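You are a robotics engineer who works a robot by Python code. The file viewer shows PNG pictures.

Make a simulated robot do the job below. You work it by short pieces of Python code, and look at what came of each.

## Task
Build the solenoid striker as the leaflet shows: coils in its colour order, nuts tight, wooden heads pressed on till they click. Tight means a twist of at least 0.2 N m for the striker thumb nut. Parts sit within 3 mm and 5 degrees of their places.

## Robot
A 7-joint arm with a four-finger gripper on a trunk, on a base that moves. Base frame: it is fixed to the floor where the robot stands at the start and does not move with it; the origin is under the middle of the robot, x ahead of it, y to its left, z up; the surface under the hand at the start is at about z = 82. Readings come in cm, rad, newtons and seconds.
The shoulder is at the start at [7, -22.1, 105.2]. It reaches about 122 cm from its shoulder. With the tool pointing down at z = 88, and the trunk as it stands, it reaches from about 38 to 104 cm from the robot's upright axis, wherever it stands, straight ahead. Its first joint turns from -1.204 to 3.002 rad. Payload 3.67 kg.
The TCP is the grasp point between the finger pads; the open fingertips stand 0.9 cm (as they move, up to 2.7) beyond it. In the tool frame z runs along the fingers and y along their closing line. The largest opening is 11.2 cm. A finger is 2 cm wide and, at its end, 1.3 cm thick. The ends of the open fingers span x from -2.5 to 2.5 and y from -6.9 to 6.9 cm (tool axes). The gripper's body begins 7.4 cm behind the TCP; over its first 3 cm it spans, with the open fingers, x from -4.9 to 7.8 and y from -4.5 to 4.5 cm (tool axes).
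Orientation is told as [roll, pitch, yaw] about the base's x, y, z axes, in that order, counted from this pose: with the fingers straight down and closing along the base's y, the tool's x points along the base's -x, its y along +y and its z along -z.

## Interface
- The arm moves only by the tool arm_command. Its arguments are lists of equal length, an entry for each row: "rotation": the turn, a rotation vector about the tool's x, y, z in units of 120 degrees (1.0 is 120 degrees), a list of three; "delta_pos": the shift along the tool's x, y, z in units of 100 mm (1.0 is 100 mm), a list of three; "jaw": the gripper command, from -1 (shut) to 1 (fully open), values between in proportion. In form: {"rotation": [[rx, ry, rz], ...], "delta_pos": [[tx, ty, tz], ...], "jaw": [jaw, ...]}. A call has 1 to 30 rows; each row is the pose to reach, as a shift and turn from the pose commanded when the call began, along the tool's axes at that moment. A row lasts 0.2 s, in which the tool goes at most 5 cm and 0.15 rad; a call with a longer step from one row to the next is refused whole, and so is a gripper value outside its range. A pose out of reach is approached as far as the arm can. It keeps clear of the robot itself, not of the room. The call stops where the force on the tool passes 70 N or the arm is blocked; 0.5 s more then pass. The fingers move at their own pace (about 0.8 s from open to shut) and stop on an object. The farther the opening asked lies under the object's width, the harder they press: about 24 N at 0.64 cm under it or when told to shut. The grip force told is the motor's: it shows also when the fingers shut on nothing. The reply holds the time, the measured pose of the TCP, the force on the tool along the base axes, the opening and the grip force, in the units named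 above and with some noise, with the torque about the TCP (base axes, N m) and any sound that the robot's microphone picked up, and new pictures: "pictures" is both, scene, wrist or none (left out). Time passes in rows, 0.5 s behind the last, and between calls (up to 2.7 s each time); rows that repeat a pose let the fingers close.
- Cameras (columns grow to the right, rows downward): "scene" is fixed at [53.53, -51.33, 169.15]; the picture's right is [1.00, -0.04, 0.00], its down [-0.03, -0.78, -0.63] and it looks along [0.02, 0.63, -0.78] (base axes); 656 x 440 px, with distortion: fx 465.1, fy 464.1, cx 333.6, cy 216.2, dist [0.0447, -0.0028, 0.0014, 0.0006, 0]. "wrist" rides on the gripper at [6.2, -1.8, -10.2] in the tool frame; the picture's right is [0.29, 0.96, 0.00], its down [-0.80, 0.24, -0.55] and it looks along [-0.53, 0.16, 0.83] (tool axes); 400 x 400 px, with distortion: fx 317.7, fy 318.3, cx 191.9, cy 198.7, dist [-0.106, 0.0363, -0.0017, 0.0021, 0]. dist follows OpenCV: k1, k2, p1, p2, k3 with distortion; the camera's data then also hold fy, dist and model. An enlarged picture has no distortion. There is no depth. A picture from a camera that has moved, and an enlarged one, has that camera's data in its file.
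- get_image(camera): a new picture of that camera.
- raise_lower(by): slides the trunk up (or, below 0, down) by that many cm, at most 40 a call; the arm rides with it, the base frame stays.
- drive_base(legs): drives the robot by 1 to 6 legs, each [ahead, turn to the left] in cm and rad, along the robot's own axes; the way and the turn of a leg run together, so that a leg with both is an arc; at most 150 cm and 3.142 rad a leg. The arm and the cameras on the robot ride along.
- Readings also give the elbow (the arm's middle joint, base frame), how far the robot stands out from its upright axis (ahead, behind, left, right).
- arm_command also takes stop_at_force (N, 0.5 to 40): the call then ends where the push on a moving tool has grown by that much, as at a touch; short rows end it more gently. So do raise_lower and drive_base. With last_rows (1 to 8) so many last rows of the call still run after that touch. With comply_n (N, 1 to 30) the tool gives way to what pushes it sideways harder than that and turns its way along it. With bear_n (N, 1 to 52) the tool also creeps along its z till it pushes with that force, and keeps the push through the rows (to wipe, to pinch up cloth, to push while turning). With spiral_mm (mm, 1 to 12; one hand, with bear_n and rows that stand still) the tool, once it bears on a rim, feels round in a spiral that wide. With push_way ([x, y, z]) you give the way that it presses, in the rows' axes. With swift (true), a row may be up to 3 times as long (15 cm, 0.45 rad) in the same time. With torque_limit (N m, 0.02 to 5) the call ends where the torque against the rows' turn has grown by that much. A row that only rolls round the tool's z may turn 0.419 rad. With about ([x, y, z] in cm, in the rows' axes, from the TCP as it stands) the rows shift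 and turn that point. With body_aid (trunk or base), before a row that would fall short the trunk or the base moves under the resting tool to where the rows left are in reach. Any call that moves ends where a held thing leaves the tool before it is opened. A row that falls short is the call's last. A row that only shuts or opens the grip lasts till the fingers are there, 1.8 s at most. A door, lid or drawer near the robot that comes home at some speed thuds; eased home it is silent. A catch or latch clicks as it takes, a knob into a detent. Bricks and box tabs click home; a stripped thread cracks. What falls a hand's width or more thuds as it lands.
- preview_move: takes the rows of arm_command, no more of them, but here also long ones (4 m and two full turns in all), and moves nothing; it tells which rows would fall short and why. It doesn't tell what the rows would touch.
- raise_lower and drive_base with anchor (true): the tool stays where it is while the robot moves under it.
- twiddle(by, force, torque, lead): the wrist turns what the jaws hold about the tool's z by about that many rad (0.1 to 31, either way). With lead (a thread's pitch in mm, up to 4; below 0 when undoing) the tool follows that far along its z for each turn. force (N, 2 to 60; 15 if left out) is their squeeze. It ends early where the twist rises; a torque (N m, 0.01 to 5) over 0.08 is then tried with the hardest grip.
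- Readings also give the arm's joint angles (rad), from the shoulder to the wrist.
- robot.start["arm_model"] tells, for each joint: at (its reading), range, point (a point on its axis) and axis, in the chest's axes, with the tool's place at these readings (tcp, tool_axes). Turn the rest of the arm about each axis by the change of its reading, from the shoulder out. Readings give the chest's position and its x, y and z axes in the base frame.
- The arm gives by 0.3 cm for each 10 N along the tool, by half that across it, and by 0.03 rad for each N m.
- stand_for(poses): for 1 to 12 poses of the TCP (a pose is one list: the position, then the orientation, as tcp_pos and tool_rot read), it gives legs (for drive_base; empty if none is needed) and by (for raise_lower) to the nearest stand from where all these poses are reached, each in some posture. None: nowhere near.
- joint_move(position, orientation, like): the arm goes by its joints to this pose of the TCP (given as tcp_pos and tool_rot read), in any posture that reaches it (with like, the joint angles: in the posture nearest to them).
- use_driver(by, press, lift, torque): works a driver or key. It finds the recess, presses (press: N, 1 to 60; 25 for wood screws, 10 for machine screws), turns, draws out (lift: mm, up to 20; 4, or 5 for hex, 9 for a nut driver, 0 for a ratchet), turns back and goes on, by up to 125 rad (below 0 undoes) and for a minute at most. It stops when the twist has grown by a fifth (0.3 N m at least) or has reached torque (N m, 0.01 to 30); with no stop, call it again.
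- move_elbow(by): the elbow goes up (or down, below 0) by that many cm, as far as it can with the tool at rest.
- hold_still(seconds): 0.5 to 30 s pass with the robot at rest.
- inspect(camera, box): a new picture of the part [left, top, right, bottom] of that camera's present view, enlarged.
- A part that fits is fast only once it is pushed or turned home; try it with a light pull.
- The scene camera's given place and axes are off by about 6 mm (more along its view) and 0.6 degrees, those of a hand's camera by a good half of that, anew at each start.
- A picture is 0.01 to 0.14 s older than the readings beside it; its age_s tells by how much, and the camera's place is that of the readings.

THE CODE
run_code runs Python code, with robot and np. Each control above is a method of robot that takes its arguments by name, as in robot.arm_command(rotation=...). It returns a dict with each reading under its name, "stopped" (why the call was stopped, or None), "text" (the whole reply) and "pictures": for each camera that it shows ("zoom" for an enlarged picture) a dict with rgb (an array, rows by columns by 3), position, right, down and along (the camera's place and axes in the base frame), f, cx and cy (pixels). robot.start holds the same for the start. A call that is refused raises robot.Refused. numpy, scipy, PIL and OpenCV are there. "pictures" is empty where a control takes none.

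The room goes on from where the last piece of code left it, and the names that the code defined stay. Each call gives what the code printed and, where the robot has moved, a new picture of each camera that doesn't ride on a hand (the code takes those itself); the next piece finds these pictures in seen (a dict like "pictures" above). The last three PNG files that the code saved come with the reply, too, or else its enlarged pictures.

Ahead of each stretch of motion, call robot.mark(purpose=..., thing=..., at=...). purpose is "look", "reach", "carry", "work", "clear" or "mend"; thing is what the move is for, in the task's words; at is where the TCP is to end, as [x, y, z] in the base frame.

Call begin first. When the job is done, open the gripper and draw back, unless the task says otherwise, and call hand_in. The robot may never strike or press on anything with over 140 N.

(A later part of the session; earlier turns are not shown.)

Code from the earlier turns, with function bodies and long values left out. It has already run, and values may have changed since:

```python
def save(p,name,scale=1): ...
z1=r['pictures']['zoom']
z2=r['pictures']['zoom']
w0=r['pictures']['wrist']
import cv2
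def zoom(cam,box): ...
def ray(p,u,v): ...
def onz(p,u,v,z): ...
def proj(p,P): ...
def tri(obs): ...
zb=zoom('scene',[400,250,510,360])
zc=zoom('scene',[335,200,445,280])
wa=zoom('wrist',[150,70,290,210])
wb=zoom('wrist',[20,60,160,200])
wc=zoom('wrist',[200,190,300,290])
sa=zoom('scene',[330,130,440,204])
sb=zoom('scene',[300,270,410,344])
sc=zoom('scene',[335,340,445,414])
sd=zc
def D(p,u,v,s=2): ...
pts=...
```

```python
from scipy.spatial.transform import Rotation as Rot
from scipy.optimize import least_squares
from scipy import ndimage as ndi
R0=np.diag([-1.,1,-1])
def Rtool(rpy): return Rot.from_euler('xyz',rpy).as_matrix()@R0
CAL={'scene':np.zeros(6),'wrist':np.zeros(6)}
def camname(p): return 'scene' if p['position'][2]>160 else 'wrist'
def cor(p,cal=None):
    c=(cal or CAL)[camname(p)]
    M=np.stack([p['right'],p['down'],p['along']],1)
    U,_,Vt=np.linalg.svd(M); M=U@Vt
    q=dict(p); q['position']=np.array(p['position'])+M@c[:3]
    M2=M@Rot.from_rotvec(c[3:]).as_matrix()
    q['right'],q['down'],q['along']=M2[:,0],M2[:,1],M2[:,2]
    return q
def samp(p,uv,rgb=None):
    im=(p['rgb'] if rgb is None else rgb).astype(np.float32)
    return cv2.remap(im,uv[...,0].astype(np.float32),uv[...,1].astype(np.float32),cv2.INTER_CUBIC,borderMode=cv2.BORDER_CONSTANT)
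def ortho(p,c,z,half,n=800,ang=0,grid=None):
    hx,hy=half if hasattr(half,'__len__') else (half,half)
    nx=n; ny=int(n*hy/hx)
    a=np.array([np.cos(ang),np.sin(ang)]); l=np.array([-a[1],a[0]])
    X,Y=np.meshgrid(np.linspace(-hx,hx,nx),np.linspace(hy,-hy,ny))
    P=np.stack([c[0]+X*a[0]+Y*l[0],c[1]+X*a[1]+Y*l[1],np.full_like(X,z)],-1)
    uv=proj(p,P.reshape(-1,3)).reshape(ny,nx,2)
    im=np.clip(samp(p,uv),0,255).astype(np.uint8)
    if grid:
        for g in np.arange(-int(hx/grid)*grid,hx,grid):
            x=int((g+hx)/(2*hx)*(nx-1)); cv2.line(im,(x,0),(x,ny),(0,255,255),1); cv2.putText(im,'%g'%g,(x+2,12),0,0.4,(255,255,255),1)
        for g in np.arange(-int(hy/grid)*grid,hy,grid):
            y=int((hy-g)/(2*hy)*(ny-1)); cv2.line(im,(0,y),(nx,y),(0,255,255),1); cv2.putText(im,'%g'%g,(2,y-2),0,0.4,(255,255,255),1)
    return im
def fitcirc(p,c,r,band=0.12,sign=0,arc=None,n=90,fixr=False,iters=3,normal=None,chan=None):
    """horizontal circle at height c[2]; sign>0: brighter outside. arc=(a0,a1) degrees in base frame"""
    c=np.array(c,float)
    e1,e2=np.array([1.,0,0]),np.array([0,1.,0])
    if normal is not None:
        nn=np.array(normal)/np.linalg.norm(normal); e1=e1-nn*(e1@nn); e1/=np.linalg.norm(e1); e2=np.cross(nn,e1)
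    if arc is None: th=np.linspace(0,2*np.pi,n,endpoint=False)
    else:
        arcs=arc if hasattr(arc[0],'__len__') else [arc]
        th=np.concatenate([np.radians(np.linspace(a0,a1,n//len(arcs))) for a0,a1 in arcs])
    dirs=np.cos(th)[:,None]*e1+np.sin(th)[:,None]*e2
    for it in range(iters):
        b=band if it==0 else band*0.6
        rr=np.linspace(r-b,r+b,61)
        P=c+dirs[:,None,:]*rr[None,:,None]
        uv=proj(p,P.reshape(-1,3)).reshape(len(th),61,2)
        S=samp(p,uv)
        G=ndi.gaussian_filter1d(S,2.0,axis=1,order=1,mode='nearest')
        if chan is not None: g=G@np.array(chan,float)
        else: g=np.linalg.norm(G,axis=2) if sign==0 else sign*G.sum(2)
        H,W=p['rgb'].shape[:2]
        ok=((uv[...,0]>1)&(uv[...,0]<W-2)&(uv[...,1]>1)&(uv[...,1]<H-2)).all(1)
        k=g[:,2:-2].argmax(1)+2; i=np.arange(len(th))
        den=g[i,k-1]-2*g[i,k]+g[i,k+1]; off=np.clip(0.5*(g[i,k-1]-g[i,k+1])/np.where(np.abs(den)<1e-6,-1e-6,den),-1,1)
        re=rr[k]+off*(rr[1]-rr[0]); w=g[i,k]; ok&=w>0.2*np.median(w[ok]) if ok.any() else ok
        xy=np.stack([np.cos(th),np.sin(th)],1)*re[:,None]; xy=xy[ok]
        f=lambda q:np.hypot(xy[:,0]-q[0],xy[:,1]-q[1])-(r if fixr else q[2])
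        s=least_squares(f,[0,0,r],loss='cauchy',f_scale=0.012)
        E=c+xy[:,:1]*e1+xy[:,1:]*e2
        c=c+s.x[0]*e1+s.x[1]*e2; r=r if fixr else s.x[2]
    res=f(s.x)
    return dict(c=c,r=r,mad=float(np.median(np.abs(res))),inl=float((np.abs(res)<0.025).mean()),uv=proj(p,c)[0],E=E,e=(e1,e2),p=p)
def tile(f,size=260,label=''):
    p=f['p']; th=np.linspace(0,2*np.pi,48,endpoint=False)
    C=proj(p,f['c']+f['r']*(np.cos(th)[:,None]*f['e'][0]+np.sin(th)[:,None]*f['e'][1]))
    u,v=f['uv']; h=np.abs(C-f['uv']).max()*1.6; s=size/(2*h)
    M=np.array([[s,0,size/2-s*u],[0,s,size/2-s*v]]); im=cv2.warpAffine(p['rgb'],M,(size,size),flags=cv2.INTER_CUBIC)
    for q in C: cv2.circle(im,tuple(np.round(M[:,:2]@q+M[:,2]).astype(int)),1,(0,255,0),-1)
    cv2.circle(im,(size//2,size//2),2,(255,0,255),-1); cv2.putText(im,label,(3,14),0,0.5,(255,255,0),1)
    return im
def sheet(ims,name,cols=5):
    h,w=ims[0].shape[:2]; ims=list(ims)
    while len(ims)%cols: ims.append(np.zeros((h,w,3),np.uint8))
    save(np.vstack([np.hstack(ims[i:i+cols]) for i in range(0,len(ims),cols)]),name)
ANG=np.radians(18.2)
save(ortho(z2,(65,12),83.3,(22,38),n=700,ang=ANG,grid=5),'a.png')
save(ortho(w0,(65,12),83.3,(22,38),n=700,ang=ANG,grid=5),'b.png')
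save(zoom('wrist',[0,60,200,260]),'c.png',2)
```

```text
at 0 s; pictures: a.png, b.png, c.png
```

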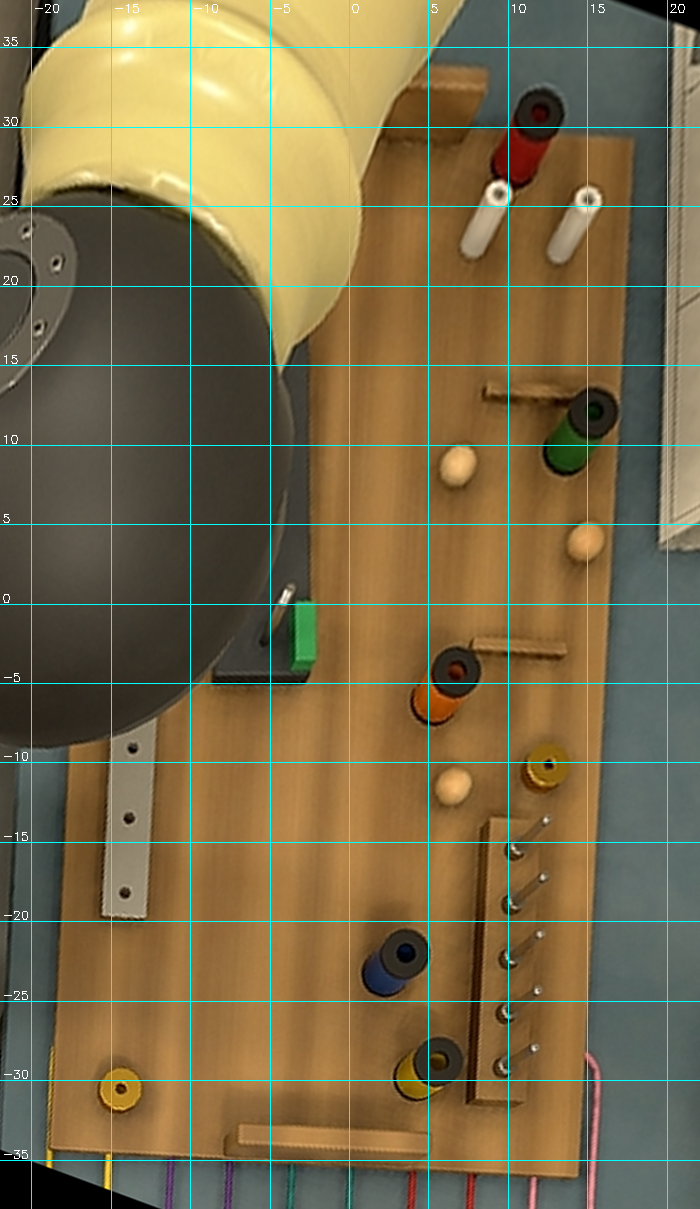

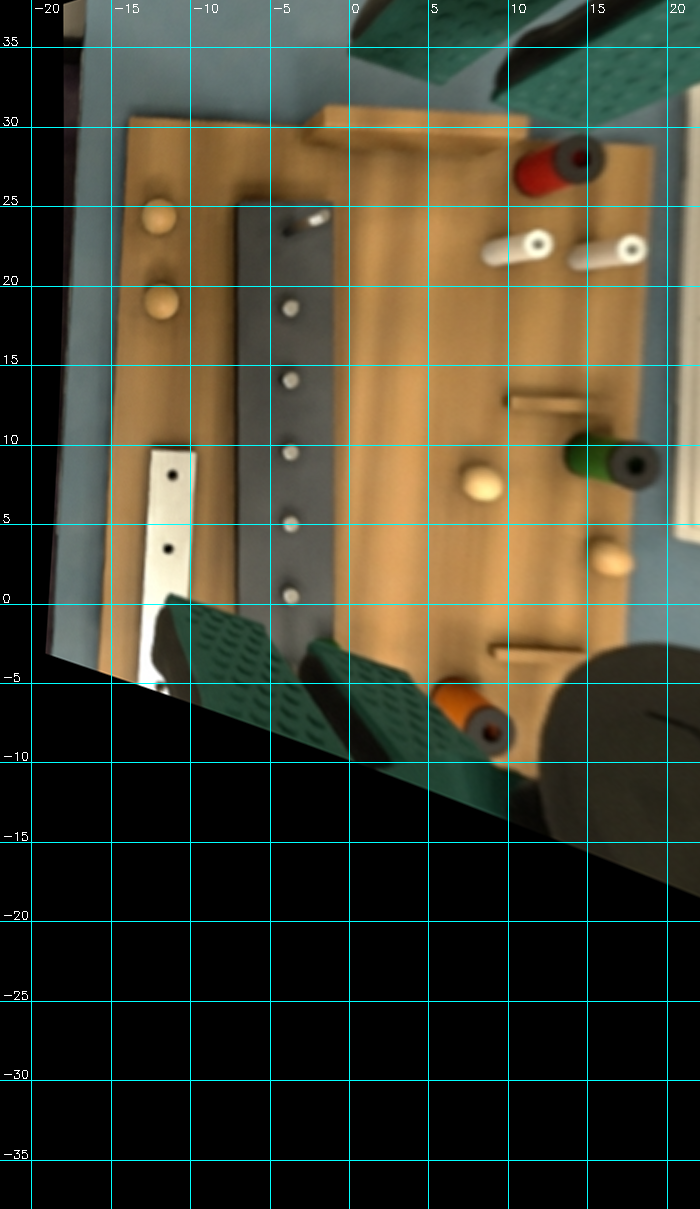

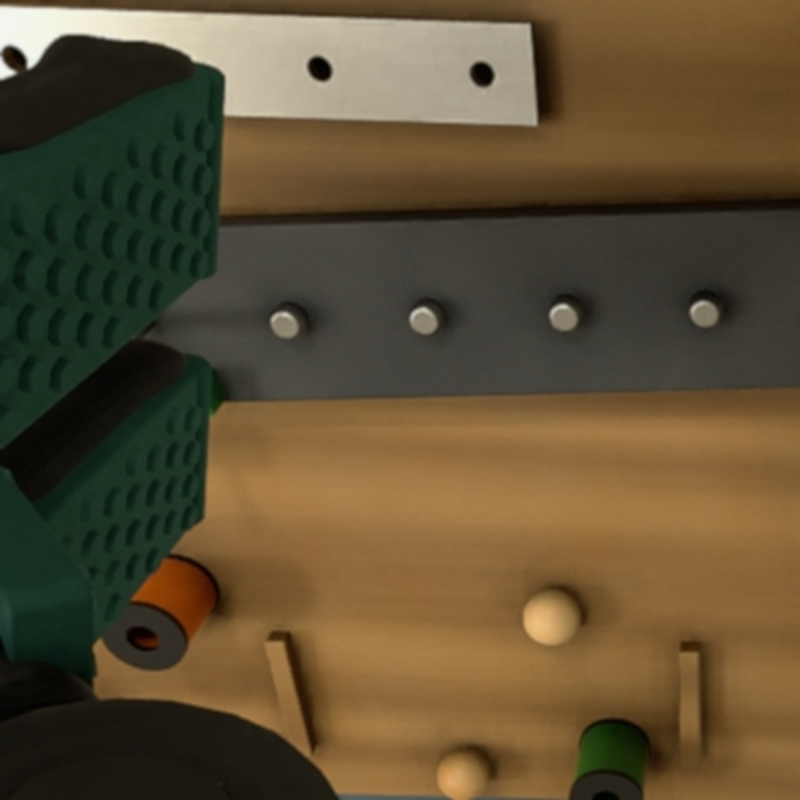

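```python
wf=zoom('wrist',[0,60,200,260])
st=robot.start
tcp=np.array(st['tcp_pos']); Rt=Rtool(st['tool_rot'])
print(st['tcp_pos'],st['tool_rot'])
def ontool(p,u,v,tcp,Rt,axis,val):
    o=Rt.T@(np.array(p['position'])-tcp); d=Rt.T@ray(p,u,v); return o+d*(val-o[axis])/d[axis]
for uv in [(222,72),(215,272),(209,362),(204,515)]:
    print(ontool(*D(wf,*uv),tcp,Rt,1,-5.6).round(2))
for uv in [(672,320),(626,390),(603,432),(563,490),(737,540),(630,648)]:
    print(ontool(*D(w0,*uv),tcp,Rt,1,5.6).round(2))
print('cam in tool',Rt.T@(w0['position']-tcp))
yaw=np.radians(-71.8)
poses=[[66.3,40.3,86,0,0,yaw],[61,11.5,86,0,0,yaw],[54,33,88,0,0,yaw],[79,-15,86,0,0,yaw],[84,-13,88,0,0,yaw],[60.5,-22,84,0,0,yaw],[47,31,84,0,0,yaw],[79,-15,100,0,0,yaw]]
print(robot.stand_for(poses=poses)['text'])
# leaflet corners
zl=z1
for uv in [(165,213),(301,428),(443,392)]:
    print(onz(zl,*uv,82).round(1))
```

```text
[48.29, 23.75, 109.62] [0.002, 0.0, 0.0]
[ 2.71 -5.6   0.54]
[ 0.85 -5.6   0.59]
[-0.08 -5.6   0.54]
[-1.95 -5.6   0.6 ]
[2.33 5.6  1.42]
[0.43 5.6  1.57]
[-0.73  5.6   1.49]
[-2.78  5.6   1.68]
[ 0.88  5.6  -3.43]
[-2.37  5.6  -3.2 ]
cam in tool [  6.22        -1.78953639 -10.23359954]
legs: [[0.0, -1.571], [-7.5, 0.0], [0.0, 1.571]]
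by: 0.0
[70.8 63.3 82. ]
[82.8 22.6 82. ]
[100.8  27.7  82. ]
at 0 s; pictures: scene, 018_zoom.png
```

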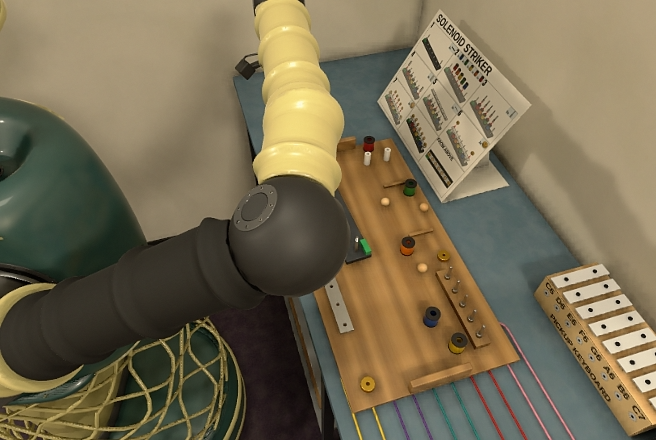

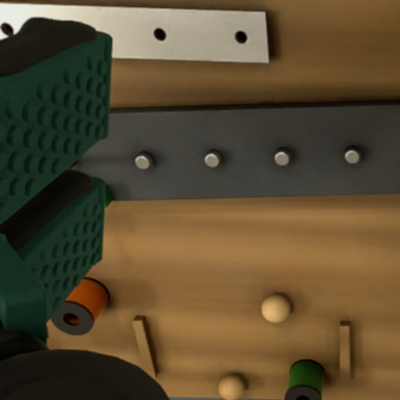

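```python
class S: pass
S.pos=np.array([48.27,23.73,109.62]); S.R=Rtool([0,0,0]); S.jaw=1.0; S.last=robot.start
def jawof(w): return float(np.clip(w/11.2*2-1,-1,1))
def rows_from(poses,jaws):
    rot=[];dp=[]
    for (P,R) in poses:
        dp.append((S.R.T@(np.array(P)-S.pos)/10).tolist())
        rot.append((Rot.from_matrix(S.R.T@R).as_rotvec()/np.radians(120)).tolist())
    return dict(rotation=rot,delta_pos=dp,jaw=[float(j) for j in jaws])
def Ry(y): return Rtool([0,0,y]) if np.isscalar(y) else y
def plan(wps,v=4.0,w=0.13,blend=3.0,acc=1.6):
    """wps: list of (pos, yaw or R or None, jaw or None); smooth path with rounded corners"""
    P=[S.pos.copy()];Rs=[S.R];J=[S.jaw]
    for wp in wps:
        P.append(np.array(wp[0],float)); Rs.append(Rs[-1] if len(wp)<2 or wp[1] is None else Ry(wp[1])); J.append(J[-1] if len(wp)<3 or wp[2] is None else wp[2])
    rv=[np.zeros(3)]
    for R in Rs[1:]:
        x=Rot.from_matrix(R@S.R.T).as_rotvec(); 
        if np.linalg.norm(x)>1e-6:
            x2=x*(1-2*np.pi/np.linalg.norm(x))
            if np.linalg.norm(x2-rv[-1])<np.linalg.norm(x-rv[-1]): x=x2
        rv.append(x)
    X=[np.concatenate([p,r,[j]]) for p,r,j in zip(P,rv,J)]
    L=lambda d:max(np.linalg.norm(d[:3]),np.linalg.norm(d[3:6])*v/w,1e-6)
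    pts=[X[0]]
    for i in range(1,len(X)-1):
        d0=X[i]-X[i-1];d1=X[i+1]-X[i]
        a=X[i]-d0*min(0.5,blend/L(d0)); b=X[i]+d1*min(0.5,blend/L(d1))
        for t in np.linspace(0,1,12): pts.append((1-t)**2*a+2*t*(1-t)*X[i]+t*t*b)
    pts.append(X[-1]); pts=np.array(pts)
    s=np.concatenate([[0],np.cumsum([L(d) for d in np.diff(pts,axis=0)])]); T=s[-1]
    n=1
    while True:
        stp=np.array([min(v,acc*(k+1),acc*0.7*(n-k)) for k in range(n)])
        if stp.sum()>=T: break
        n+=1
    ss=np.cumsum(stp)/stp.sum()*T
    Y=np.stack([np.interp(ss,s,pts[:,k]) for k in range(7)],1)
    return [(y[:3],Rot.from_rotvec(y[3:6]).as_matrix()@S.R) for y in Y],[y[6] for y in Y]
def brief(r):
    print('t',r['clock'],'tcp',r['tcp_pos'],r['tool_rot'],'F',r['ft_force'],'T',r['torque'],'w',r['width'],'g',r['gripper_force'],'stop',r['stopped'])
def send(poses,jaws,quiet=False,**kw):
    r=None
    for i in range(0,len(poses),30):
        ps,js=poses[i:i+30],jaws[i:i+30]
        r=robot.arm_command(**rows_from(ps,js),**kw)
        S.last=r; S.jaw=js[-1]
        if r['stopped'] or any(k in kw for k in ('bear_n','comply_n','spiral_mm')):
            S.pos=np.array(r['tcp_pos']); S.R=Rtool(r['tool_rot']) if r['stopped'] or 'comply_n' in kw else ps[-1][1]
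            print(r['text']); return r
        S.pos=np.array(ps[-1][0]); S.R=ps[-1][1]
    if not quiet: brief(r)
    return r
def go(wps,v=4.0,w=0.13,blend=3.0,acc=1.6,**kw):
    return send(*plan(wps,v,w,blend,acc),**kw)
def prev(poses):
    return robot.preview_move(**rows_from([(np.array(p,float),Ry(y)) for p,y in poses],[S.jaw]*len(poses)))['text']
YAW=np.radians(-71.8)
print(prev([([66.3,40.3,97],YAW),([66.3,40.3,86],YAW),([66.3,40.3,97],YAW),([61,11.5,92],YAW),([61,11.5,86],YAW),([79,-15,95],YAW),([79,-15,86],YAW),([54,33,95],YAW),([54,33,87],YAW),([47,31,95],YAW),([47,31,84],YAW),([60.5,-22,95],YAW),([60.5,-22,84],YAW)]))
```

```text
every row is in reach
at 0 s; pictures: scene
```

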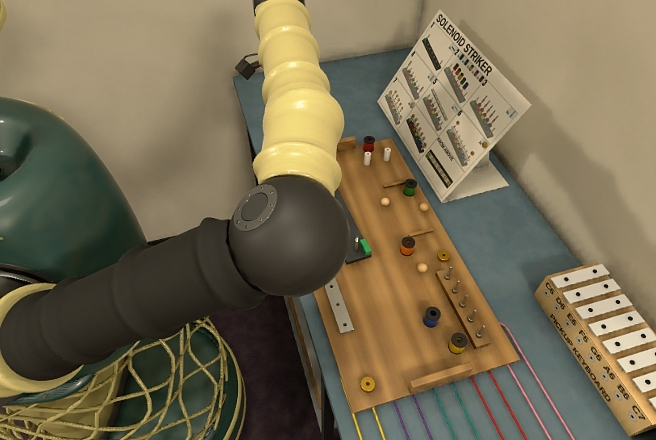

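```python
wg=zoom('wrist',[95,190,195,290]); wo=zoom('wrist',[0,170,100,270]); wh=zoom('wrist',[195,25,295,125])
se=zoom('scene',[410,295,520,369]); sf=zoom('scene',[405,240,515,314])
def fitpix(p,u,v,z,r,s=2,**k):
    q=cor(p); return fitcirc(q,onz(*D(q,u,v,s),z),r,**k)
OBS=[]  # (name, raw picture, u, v, weight)
def add(name,p,f,w=1): OBS.append((name,{k:v for k,v in p.items() if k!='rgb'},f['uv'][0],f['uv'][1],w,f['r']/np.linalg.norm(f['c']-f['p']['position'])))
L=[('red',sa,469.5,114.5,87.2,1.5),('red',wc,566,431,87.2,1.5),('sp1',sa,451,284,87.3,0.8),('sp1',wc,299,332,87.3,0.8),('sp2',sa,688,235,87.3,0.8),('sp2',wc,266,557,87.3,0.8),
('green',sa,965,637,87,1.5),('orange',sd,861,465,87,1.5),('nutB',sc,392,524,84.5,1.4),('blue',zb,481,511,87,1.5),('yellow',zb,690,722,87,1.5),
('p1',wb,289,458,85,.4),('p2',wb,485,453,85,.4),('p3',wb,682,448,85,.4),('p4',wa,144,379,85,.4),('p5',wa,351,373,85,.4)]
T=[];FF=[]
for n,p,u,v,z,r in L:
    f=fitpix(p,u,v,z,r,band=0.15 if r>0.5 else 0.08,sign=0 if r>0.5 else -1); FF.append(f); T.append(tile(f,label=n)); print(n,camname(p),f['c'].round(2),round(f['r'],3),round(f['mad'],3),round(f['inl'],2))
sheet(T,'a.png'); sheet([cv2.resize(x['rgb'],(600,600)) for x in (wg,wo,wh)],'b.png',3)
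```

```text
red scene [66.18 40.67 87.2 ] 1.466 0.01 0.89
red wrist [67.04 40.91 87.2 ] 1.51 0.035 0.44
sp1 scene [65.33 35.16 87.3 ] 0.788 0.005 0.99
sp1 wrist [66.27 35.63 87.3 ] 0.773 0.007 0.97
sp2 scene [70.53 36.5  87.3 ] 0.787 0.005 0.99
sp2 wrist [71.36 36.99 87.3 ] 0.772 0.008 0.94
green scene [74.9  24.85 87.  ] 1.466 0.008 0.85
orange scene [71.91  7.45 87.  ] 1.47 0.008 0.83
nutB scene [ 60.75 -21.89  84.5 ] 1.267 0.015 0.76
blue scene [74.26 -9.71 87.  ] 1.526 0.017 0.67
yellow scene [ 78.17 -15.26  87.  ] 1.518 0.016 0.7
p1 wrist [60.49 11.86 85.  ] 0.418 0.012 0.88
p2 wrist [59.14 15.97 85.  ] 0.418 0.007 0.97
p3 wrist [57.78 20.07 85.  ] 0.417 0.009 0.98
p4 wrist [56.42 24.18 85.  ] 0.419 0.007 0.94
p5 wrist [55.06 28.29 85.  ] 0.419 0.008 0.96
at 0 s; pictures: a.png, b.png
```

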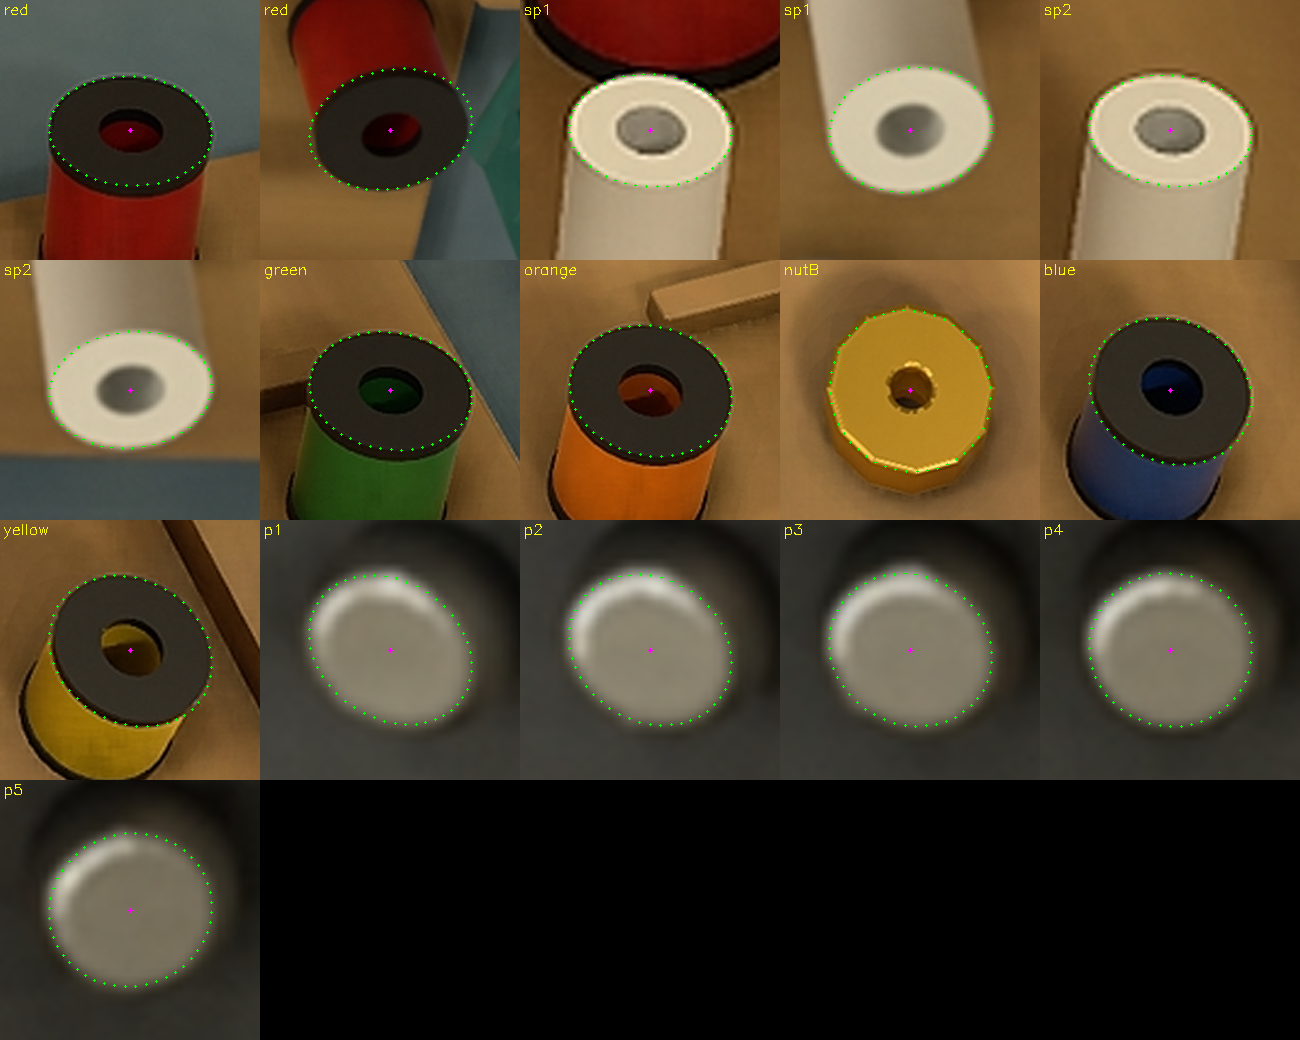

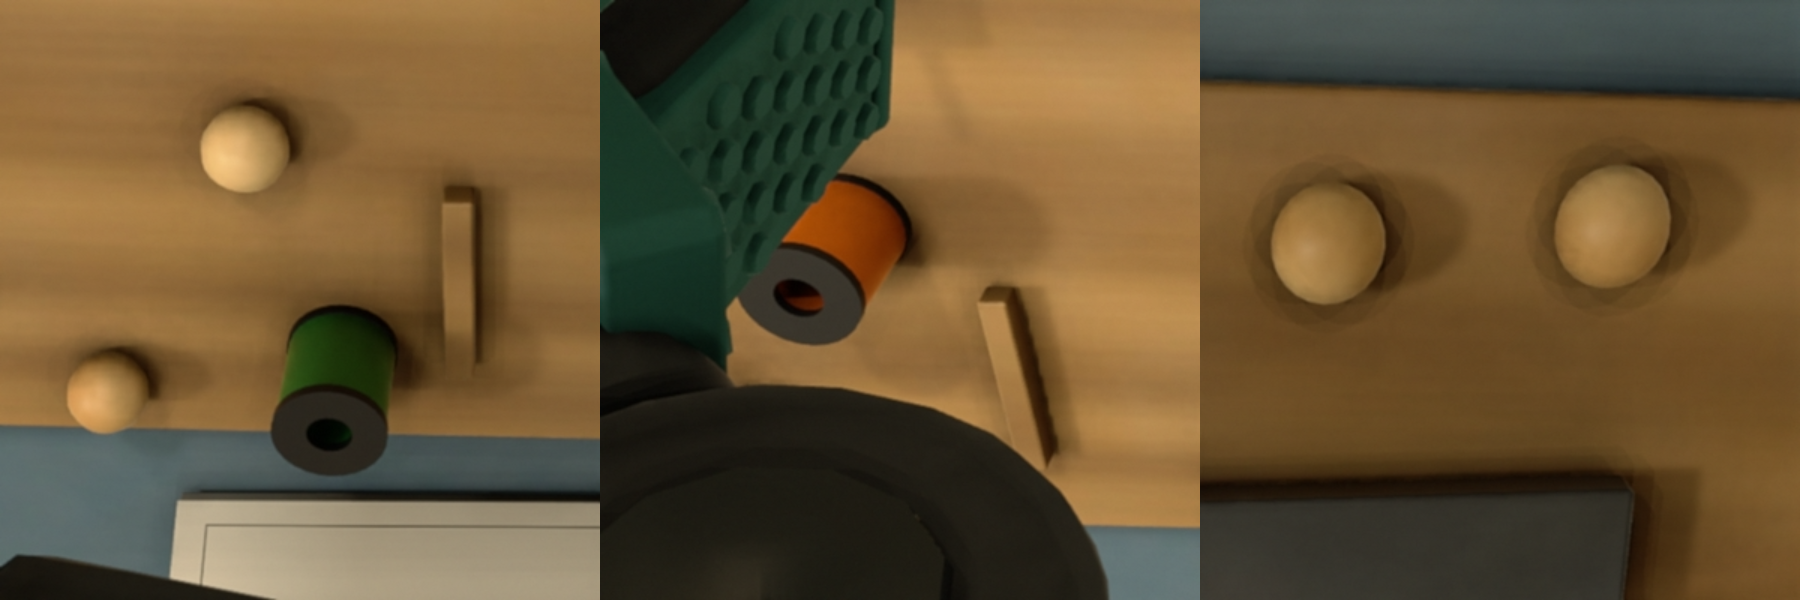

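```python
def edges(p,c,r,th,band,sign,e1,e2,chan=None):
    dirs=np.cos(th)[:,None]*e1+np.sin(th)[:,None]*e2
    rr=np.linspace(r-band,r+band,61)
    uv=proj(p,(c+dirs[:,None,:]*rr[None,:,None]).reshape(-1,3)).reshape(len(th),61,2)
    G=ndi.gaussian_filter1d(samp(p,uv),2.0,axis=1,order=1,mode='nearest')
    g=np.linalg.norm(G,axis=2) if sign==0 else sign*G.sum(2)
    H,W=p['rgb'].shape[:2]
    ok=((uv[...,0]>1)&(uv[...,0]<W-2)&(uv[...,1]>1)&(uv[...,1]<H-2)).all(1)
    k=g[:,2:-2].argmax(1)+2; i=np.arange(len(th))
    den=g[i,k-1]-2*g[i,k]+g[i,k+1]; off=np.clip(0.5*(g[i,k-1]-g[i,k+1])/np.where(np.abs(den)<1e-6,-1e-6,den),-1,1)
    re=rr[k]+off*(rr[1]-rr[0])
    return (np.stack([np.cos(th),np.sin(th)],1)*re[:,None])[ok]
def fitring(p,c,ro,ri,band=0.15,far=100,near=100,iters=3):
    c=np.array(c,float); e1,e2=np.array([1.,0,0]),np.array([0,1.,0]); d=c-p['position']; a=np.arctan2(d[1],d[0]); k=1.0
    for it in range(iters):
        b=band*(1 if it==0 else 0.55)
        A=edges(p,c,ro*k,a+np.radians(np.linspace(-far,far,60)),b,0,e1,e2); B=edges(p,c,ri*k,a+np.pi+np.radians(np.linspace(-near,near,40)),b,0,e1,e2)
        f=lambda q:np.concatenate([np.hypot(*(A-q[:2]).T)-q[2]*ro,np.hypot(*(B-q[:2]).T)-q[2]*ri-q[3],[q[3]*2]])
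        s=least_squares(f,[0,0,k,0],loss='cauchy',f_scale=0.012); c=c+np.array([s.x[0],s.x[1],0]); k=s.x[2]
    res=f(s.x)
    return dict(c=c,r=ro*k,ri=ri*k+s.x[3],mad=float(np.median(np.abs(res))),inl=float((np.abs(res)<0.03).mean()),uv=proj(p,c)[0],e=(e1,e2),p=p)
def fitfeat(q,kind,c,band=None):
    if kind=='coil': return fitring(q,c,1.5,0.56,band=band or 0.18)
    if kind=='sp': return fitcirc(q,c,0.79,band=band or 0.15,sign=-1)
    if kind=='peg': return fitcirc(q,c,0.42,band=band or 0.1,sign=-1)
    if kind=='ball': return fitcirc(q,c,1.2,band=band or 0.18,sign=-1,normal=np.array(c)-q['position'])
    if kind=='hole': return fitcirc(q,c,0.36,band=band or 0.1,sign=1)
    if kind=='nut': return fitring(q,c,1.27,0.33,band=band or 0.15)
KIND={'red':'coil','green':'coil','orange':'coil','blue':'coil','yellow':'coil','sp1':'sp','sp2':'sp','nutA':'nut','nutB':'nut'}
KIND.update({'p%d'%i:'peg' for i in range(1,6)});KIND.update({'b%d'%i:'ball' for i in range(1,6)});KIND.update({'h%d'%i:'hole' for i in range(7)})
Z0={'coil':87,'sp':87.3,'peg':85,'ball':84.4,'hole':83.7,'nut':84.5}
L=[('red',sa,469.5,114.5,2),('red',wc,566,431,2),('sp1',sa,451,284,2),('sp1',wc,299,332,2),('sp2',sa,688,235,2),('sp2',wc,266,557,2),
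('green',sa,965,637,2),('green',wg,329,433,1.5),('orange',sd,861,465,2),('orange',wo,199,296,1.5),('nutB',sc,392,524,2),('nutA',sd,1249,606,2),('blue',zb,481,511,2),('yellow',zb,690,722,2),
('p1',wb,289,458,2),('p2',wb,485,453,2),('p3',wb,682,448,2),('p4',wa,144,379,2),('p5',wa,351,373,2),
('b1',zb,396,145,2),('b2',sd,1031,80,2),('b2',wg,107,391,1.5),('b3',wg,245,148,1.5),('b3',sa,661,860,2),('b4',wh,128,243,1.5),('b5',wh,413,226,1.5),('h6',wb,564,104,2),('h5',wb,334,96,2),('h0',sb,535,653,2),('h1',sb,451,412,2),('h2',sb,375,199,2)]
T=[];OBS=[];PT={}
for n,p,u,v,s in L:
    q=cor(p); f=fitfeat(q,KIND[n],onz(*D(q,u,v,s),Z0[KIND[n]])); T.append(tile(f,200,label=n)); add(n,p,f); PT[n]=f['c']
    print(n,camname(p),f['c'].round(2),round(f['r'],3),round(f.get('ri',0),3),round(f['mad'],3),round(f['inl'],2))
sheet(T,'a.png',7)
```

```text
red scene [66.21 40.88 87.  ] 1.477 0.581 0.008 0.98
red wrist [67.3 41.1 87. ] 1.429 0.564 0.007 0.99
sp1 scene [65.33 35.16 87.3 ] 0.789 0 0.006 0.99
sp1 wrist [66.27 35.63 87.3 ] 0.772 0 0.008 0.97
sp2 scene [70.53 36.5  87.3 ] 0.787 0 0.005 0.98
sp2 wrist [71.36 36.99 87.3 ] 0.772 0 0.008 0.93
green scene [74.9  24.85 87.  ] 1.467 0.583 0.007 0.98
green wrist [75.68 25.58 87.  ] 1.428 0.555 0.007 0.99
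orange scene [71.91  7.44 87.  ] 1.471 0.581 0.006 0.92
orange wrist [72.61  8.62 87.  ] 1.415 0.556 0.008 0.9
nutB scene [ 60.77 -21.86  84.5 ] 1.238 0.336 0.008 0.87
nutA scene [79.7   5.51 84.5 ] 1.288 0.332 0.005 0.94
blue scene [74.3  -9.64 87.  ] 1.468 0.583 0.006 0.99
yellow scene [ 78.21 -15.2   87.  ] 1.469 0.571 0.005 0.94
p1 wrist [60.49 11.87 85.  ] 0.416 0 0.011 0.89
p2 wrist [59.14 15.97 85.  ] 0.418 0 0.009 0.94
p3 wrist [57.78 20.07 85.  ] 0.417 0 0.008 0.97
p4 wrist [56.42 24.18 85.  ] 0.419 0 0.007 0.97
p5 wrist [55.06 28.29 85.  ] 0.419 0 0.009 0.97
b1 scene [74.49  2.43 84.4 ] 1.043 0 0.009 0.9
b2 scene [77.55 19.35 84.4 ] 1.044 0 0.008 0.98
b2 wrist [78.48 20.03 84.43] 1.027 0 0.013 0.67
b3 wrist [69.67 21.93 84.41] 1.029 0 0.008 0.92
b3 scene [68.58 21.37 84.39] 1.05 0 0.009 1.0
b4 wrist [47.61 26.3  84.4 ] 1.038 0 0.009 0.99
b5 wrist [45.85 31.18 84.4 ] 1.032 0 0.007 0.99
h6 wrist [51.78 16.32 83.7 ] 0.339 0 0.008 0.99
h5 wrist [52.96 11.89 83.7 ] 0.341 0 0.008 0.97
h0 scene [57.25 -9.88 83.7 ] 0.367 0 0.003 1.0
h1 scene [56.02 -5.34 83.7 ] 0.367 0 0.003 1.0
h2 scene [54.87 -1.1  83.7 ] 0.366 0 0.003 1.0
at 0 s; pictures: a.png
```

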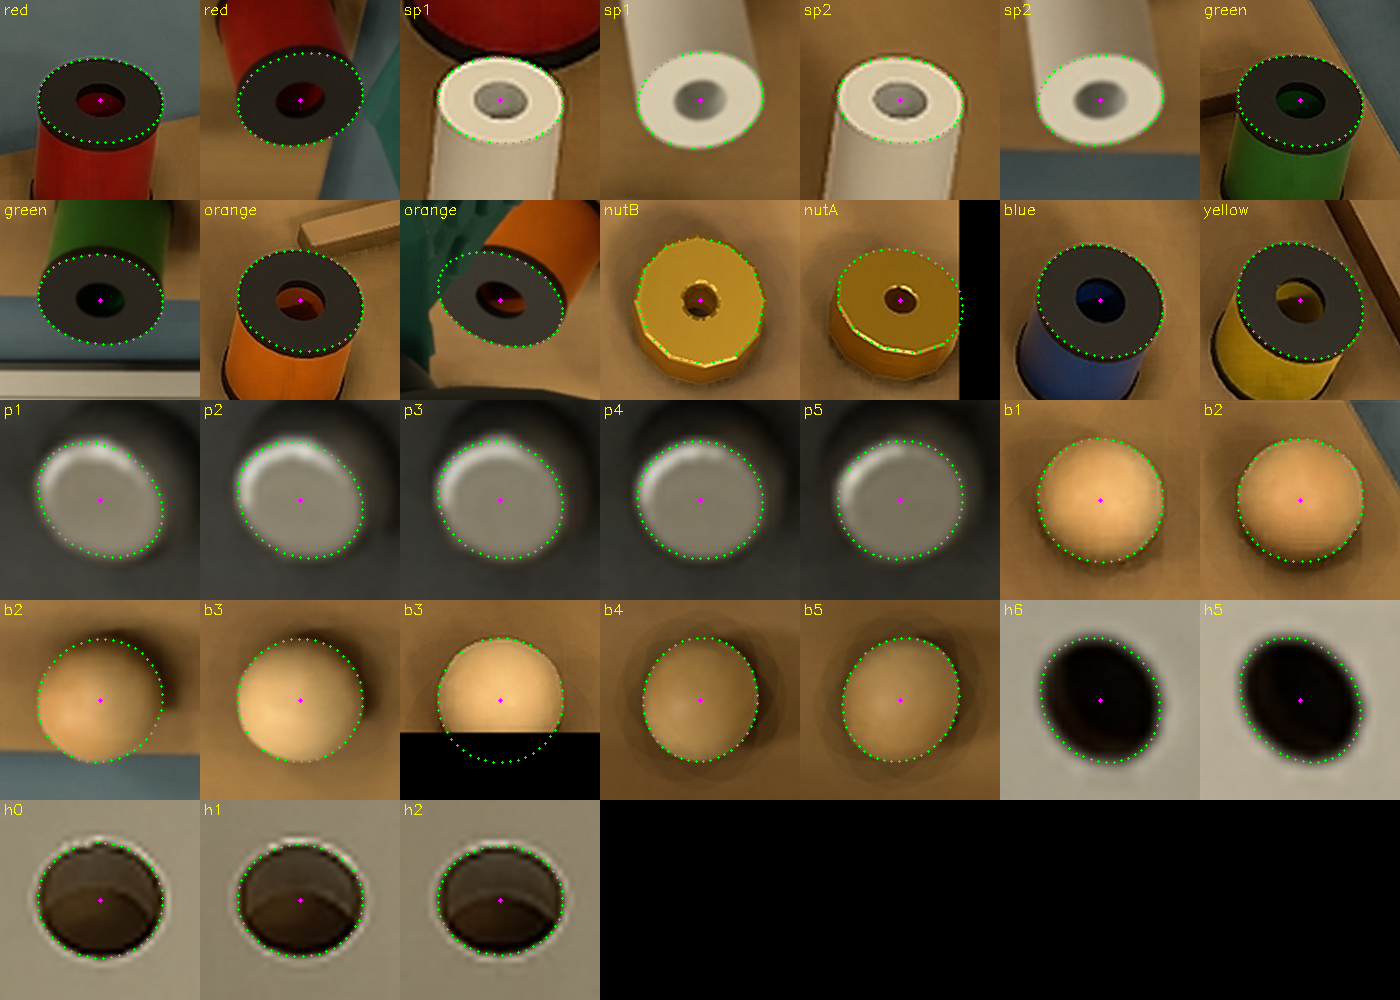

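```python
robot.mark(purpose='reach',thing='red coil',at=[66.5,40.5,86])
r=go([([66.3,40.3,101],YAW,jawof(5.6))],pictures='both')
w1=r['pictures']['wrist']; save(w1,'a.png',2)
print(r['joint angles'],r['elbow'],r['chest position'])
```

```text
t 3.1 tcp [66.32, 40.49, 100.98] [0.0, 0.005, -1.255] F [0.6, -1.0, 0.0] T [0.0, 0.02, 0.04] w 5.58 g 0.1 stop None
[2.084, -0.272, 1.274, 1.145, 2.21, 1.415, -0.597] [50.21, -4.59, 128.45] [-0.01, -0.0, 105.08]
at 3 s; pictures: scene, a.png
```

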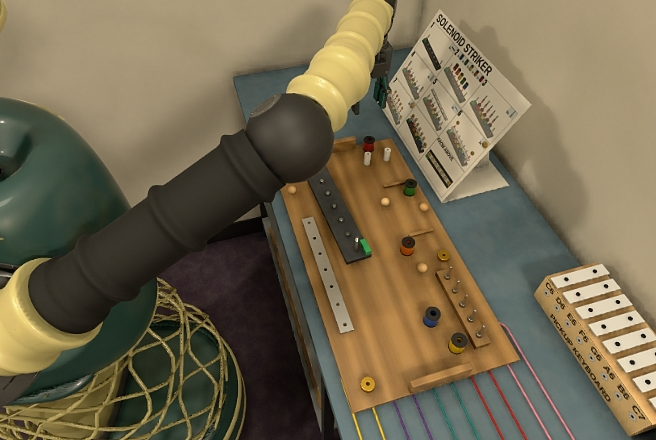

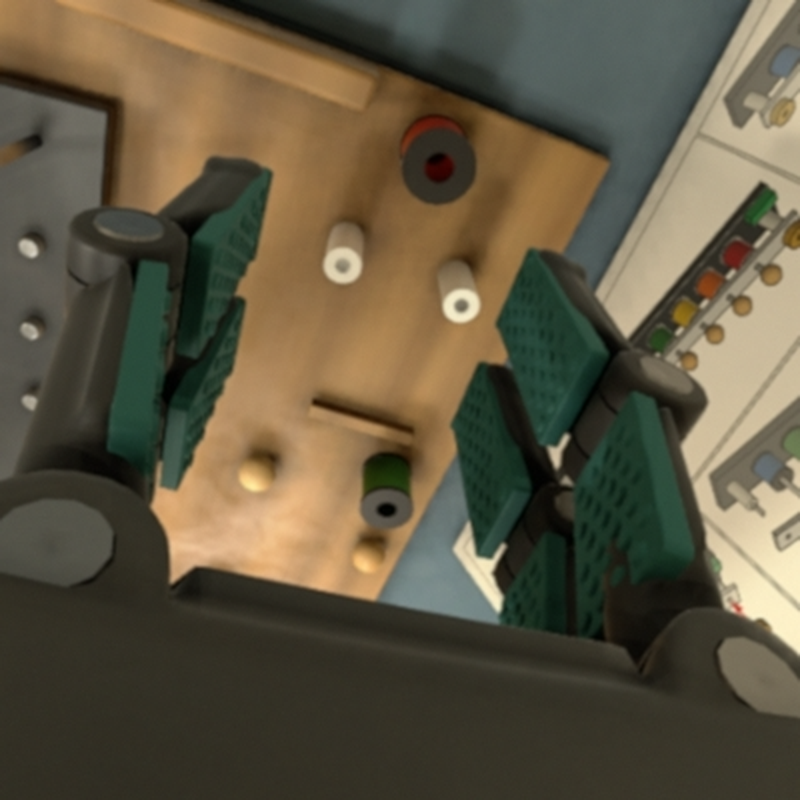

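```python
def zoomat(cam,P,half_cm,full=None):
    full=full or robot.get_image(camera=cam)['pictures'][cam]
    q=cor(full); u,v=proj(q,P)[0]; d=np.linalg.norm(np.array(P)-q['position'])
    h=max(half_cm/d*full['f']*1.15,34 if cam=='wrist' else 37)
    H,W=full['rgb'].shape[:2]; hx=h*W/H
    u=np.clip(u,hx,W-hx); v=np.clip(v,h,H-h)
    return zoom(cam,[u-hx,v-h,u+hx,v+h])
def observe(cam,names,pix=None,record=True,T=None,band=None):
    full=robot.get_image(camera=cam)['pictures'][cam]; out={}
    for n in names:
        c=PT[n]
        if pix and n in pix: c=onz(*D(cor(full),*pix[n]),c[2])
        p=zoomat(cam,c,2.4 if KIND[n] in('coil','nut','ball') else 1.4,full); q=cor(p)
        f=fitfeat(q,KIND[n],c,band=0.3 if KIND[n] in('coil','sp','ball') else 0.2); f=fitfeat(q,KIND[n],f['c'])
        if T is not None: T.append(tile(f,200,label=n))
        print(n,cam,f['c'].round(2),round(f['r'],3),round(f.get('ri',0),3),round(f['mad'],3),round(f['inl'],2))
        if record and f['inl']>0.6: add(n,p,f)
        out[n]=f
    return out
T=[]
o=observe('wrist',['red','sp1','sp2','green','b3','b2','p5','p4'],pix={'red':(439,166),'sp1':(343,265),'sp2':(461,305),'green':(386,509),'b3':(256,474),'b2':(367,557),'p5':(29,246),'p4':(31,328)},T=T)
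sg=zoom('scene',[285,150,395,224]); sh=zoom('scene',[285,200,395,274])
sheet(T,'a.png',4); save(sg,'b.png',2); save(sh,'c.png',2)
```

```text
red wrist [67.7  42.18 87.  ] 1.419 0.564 0.002 0.99
sp1 wrist [66.8  36.96 87.3 ] 0.754 0 0.001 0.94
sp2 wrist [71.81 38.29 87.3 ] 0.754 0 0.001 0.98
green wrist [76.01 26.89 87.  ] 1.415 0.555 0.003 0.99
b3 wrist [69.98 23.02 84.35] 1.023 0 0.008 0.93
b2 wrist [78.75 21.12 84.37] 1.024 0 0.011 0.7
p5 wrist [55.12 28.92 85.  ] 0.383 0 0.007 0.94
p4 wrist [56.46 24.84 85.  ] 0.39 0 0.008 0.94
at 3 s; pictures: a.png, b.png, c.png
```

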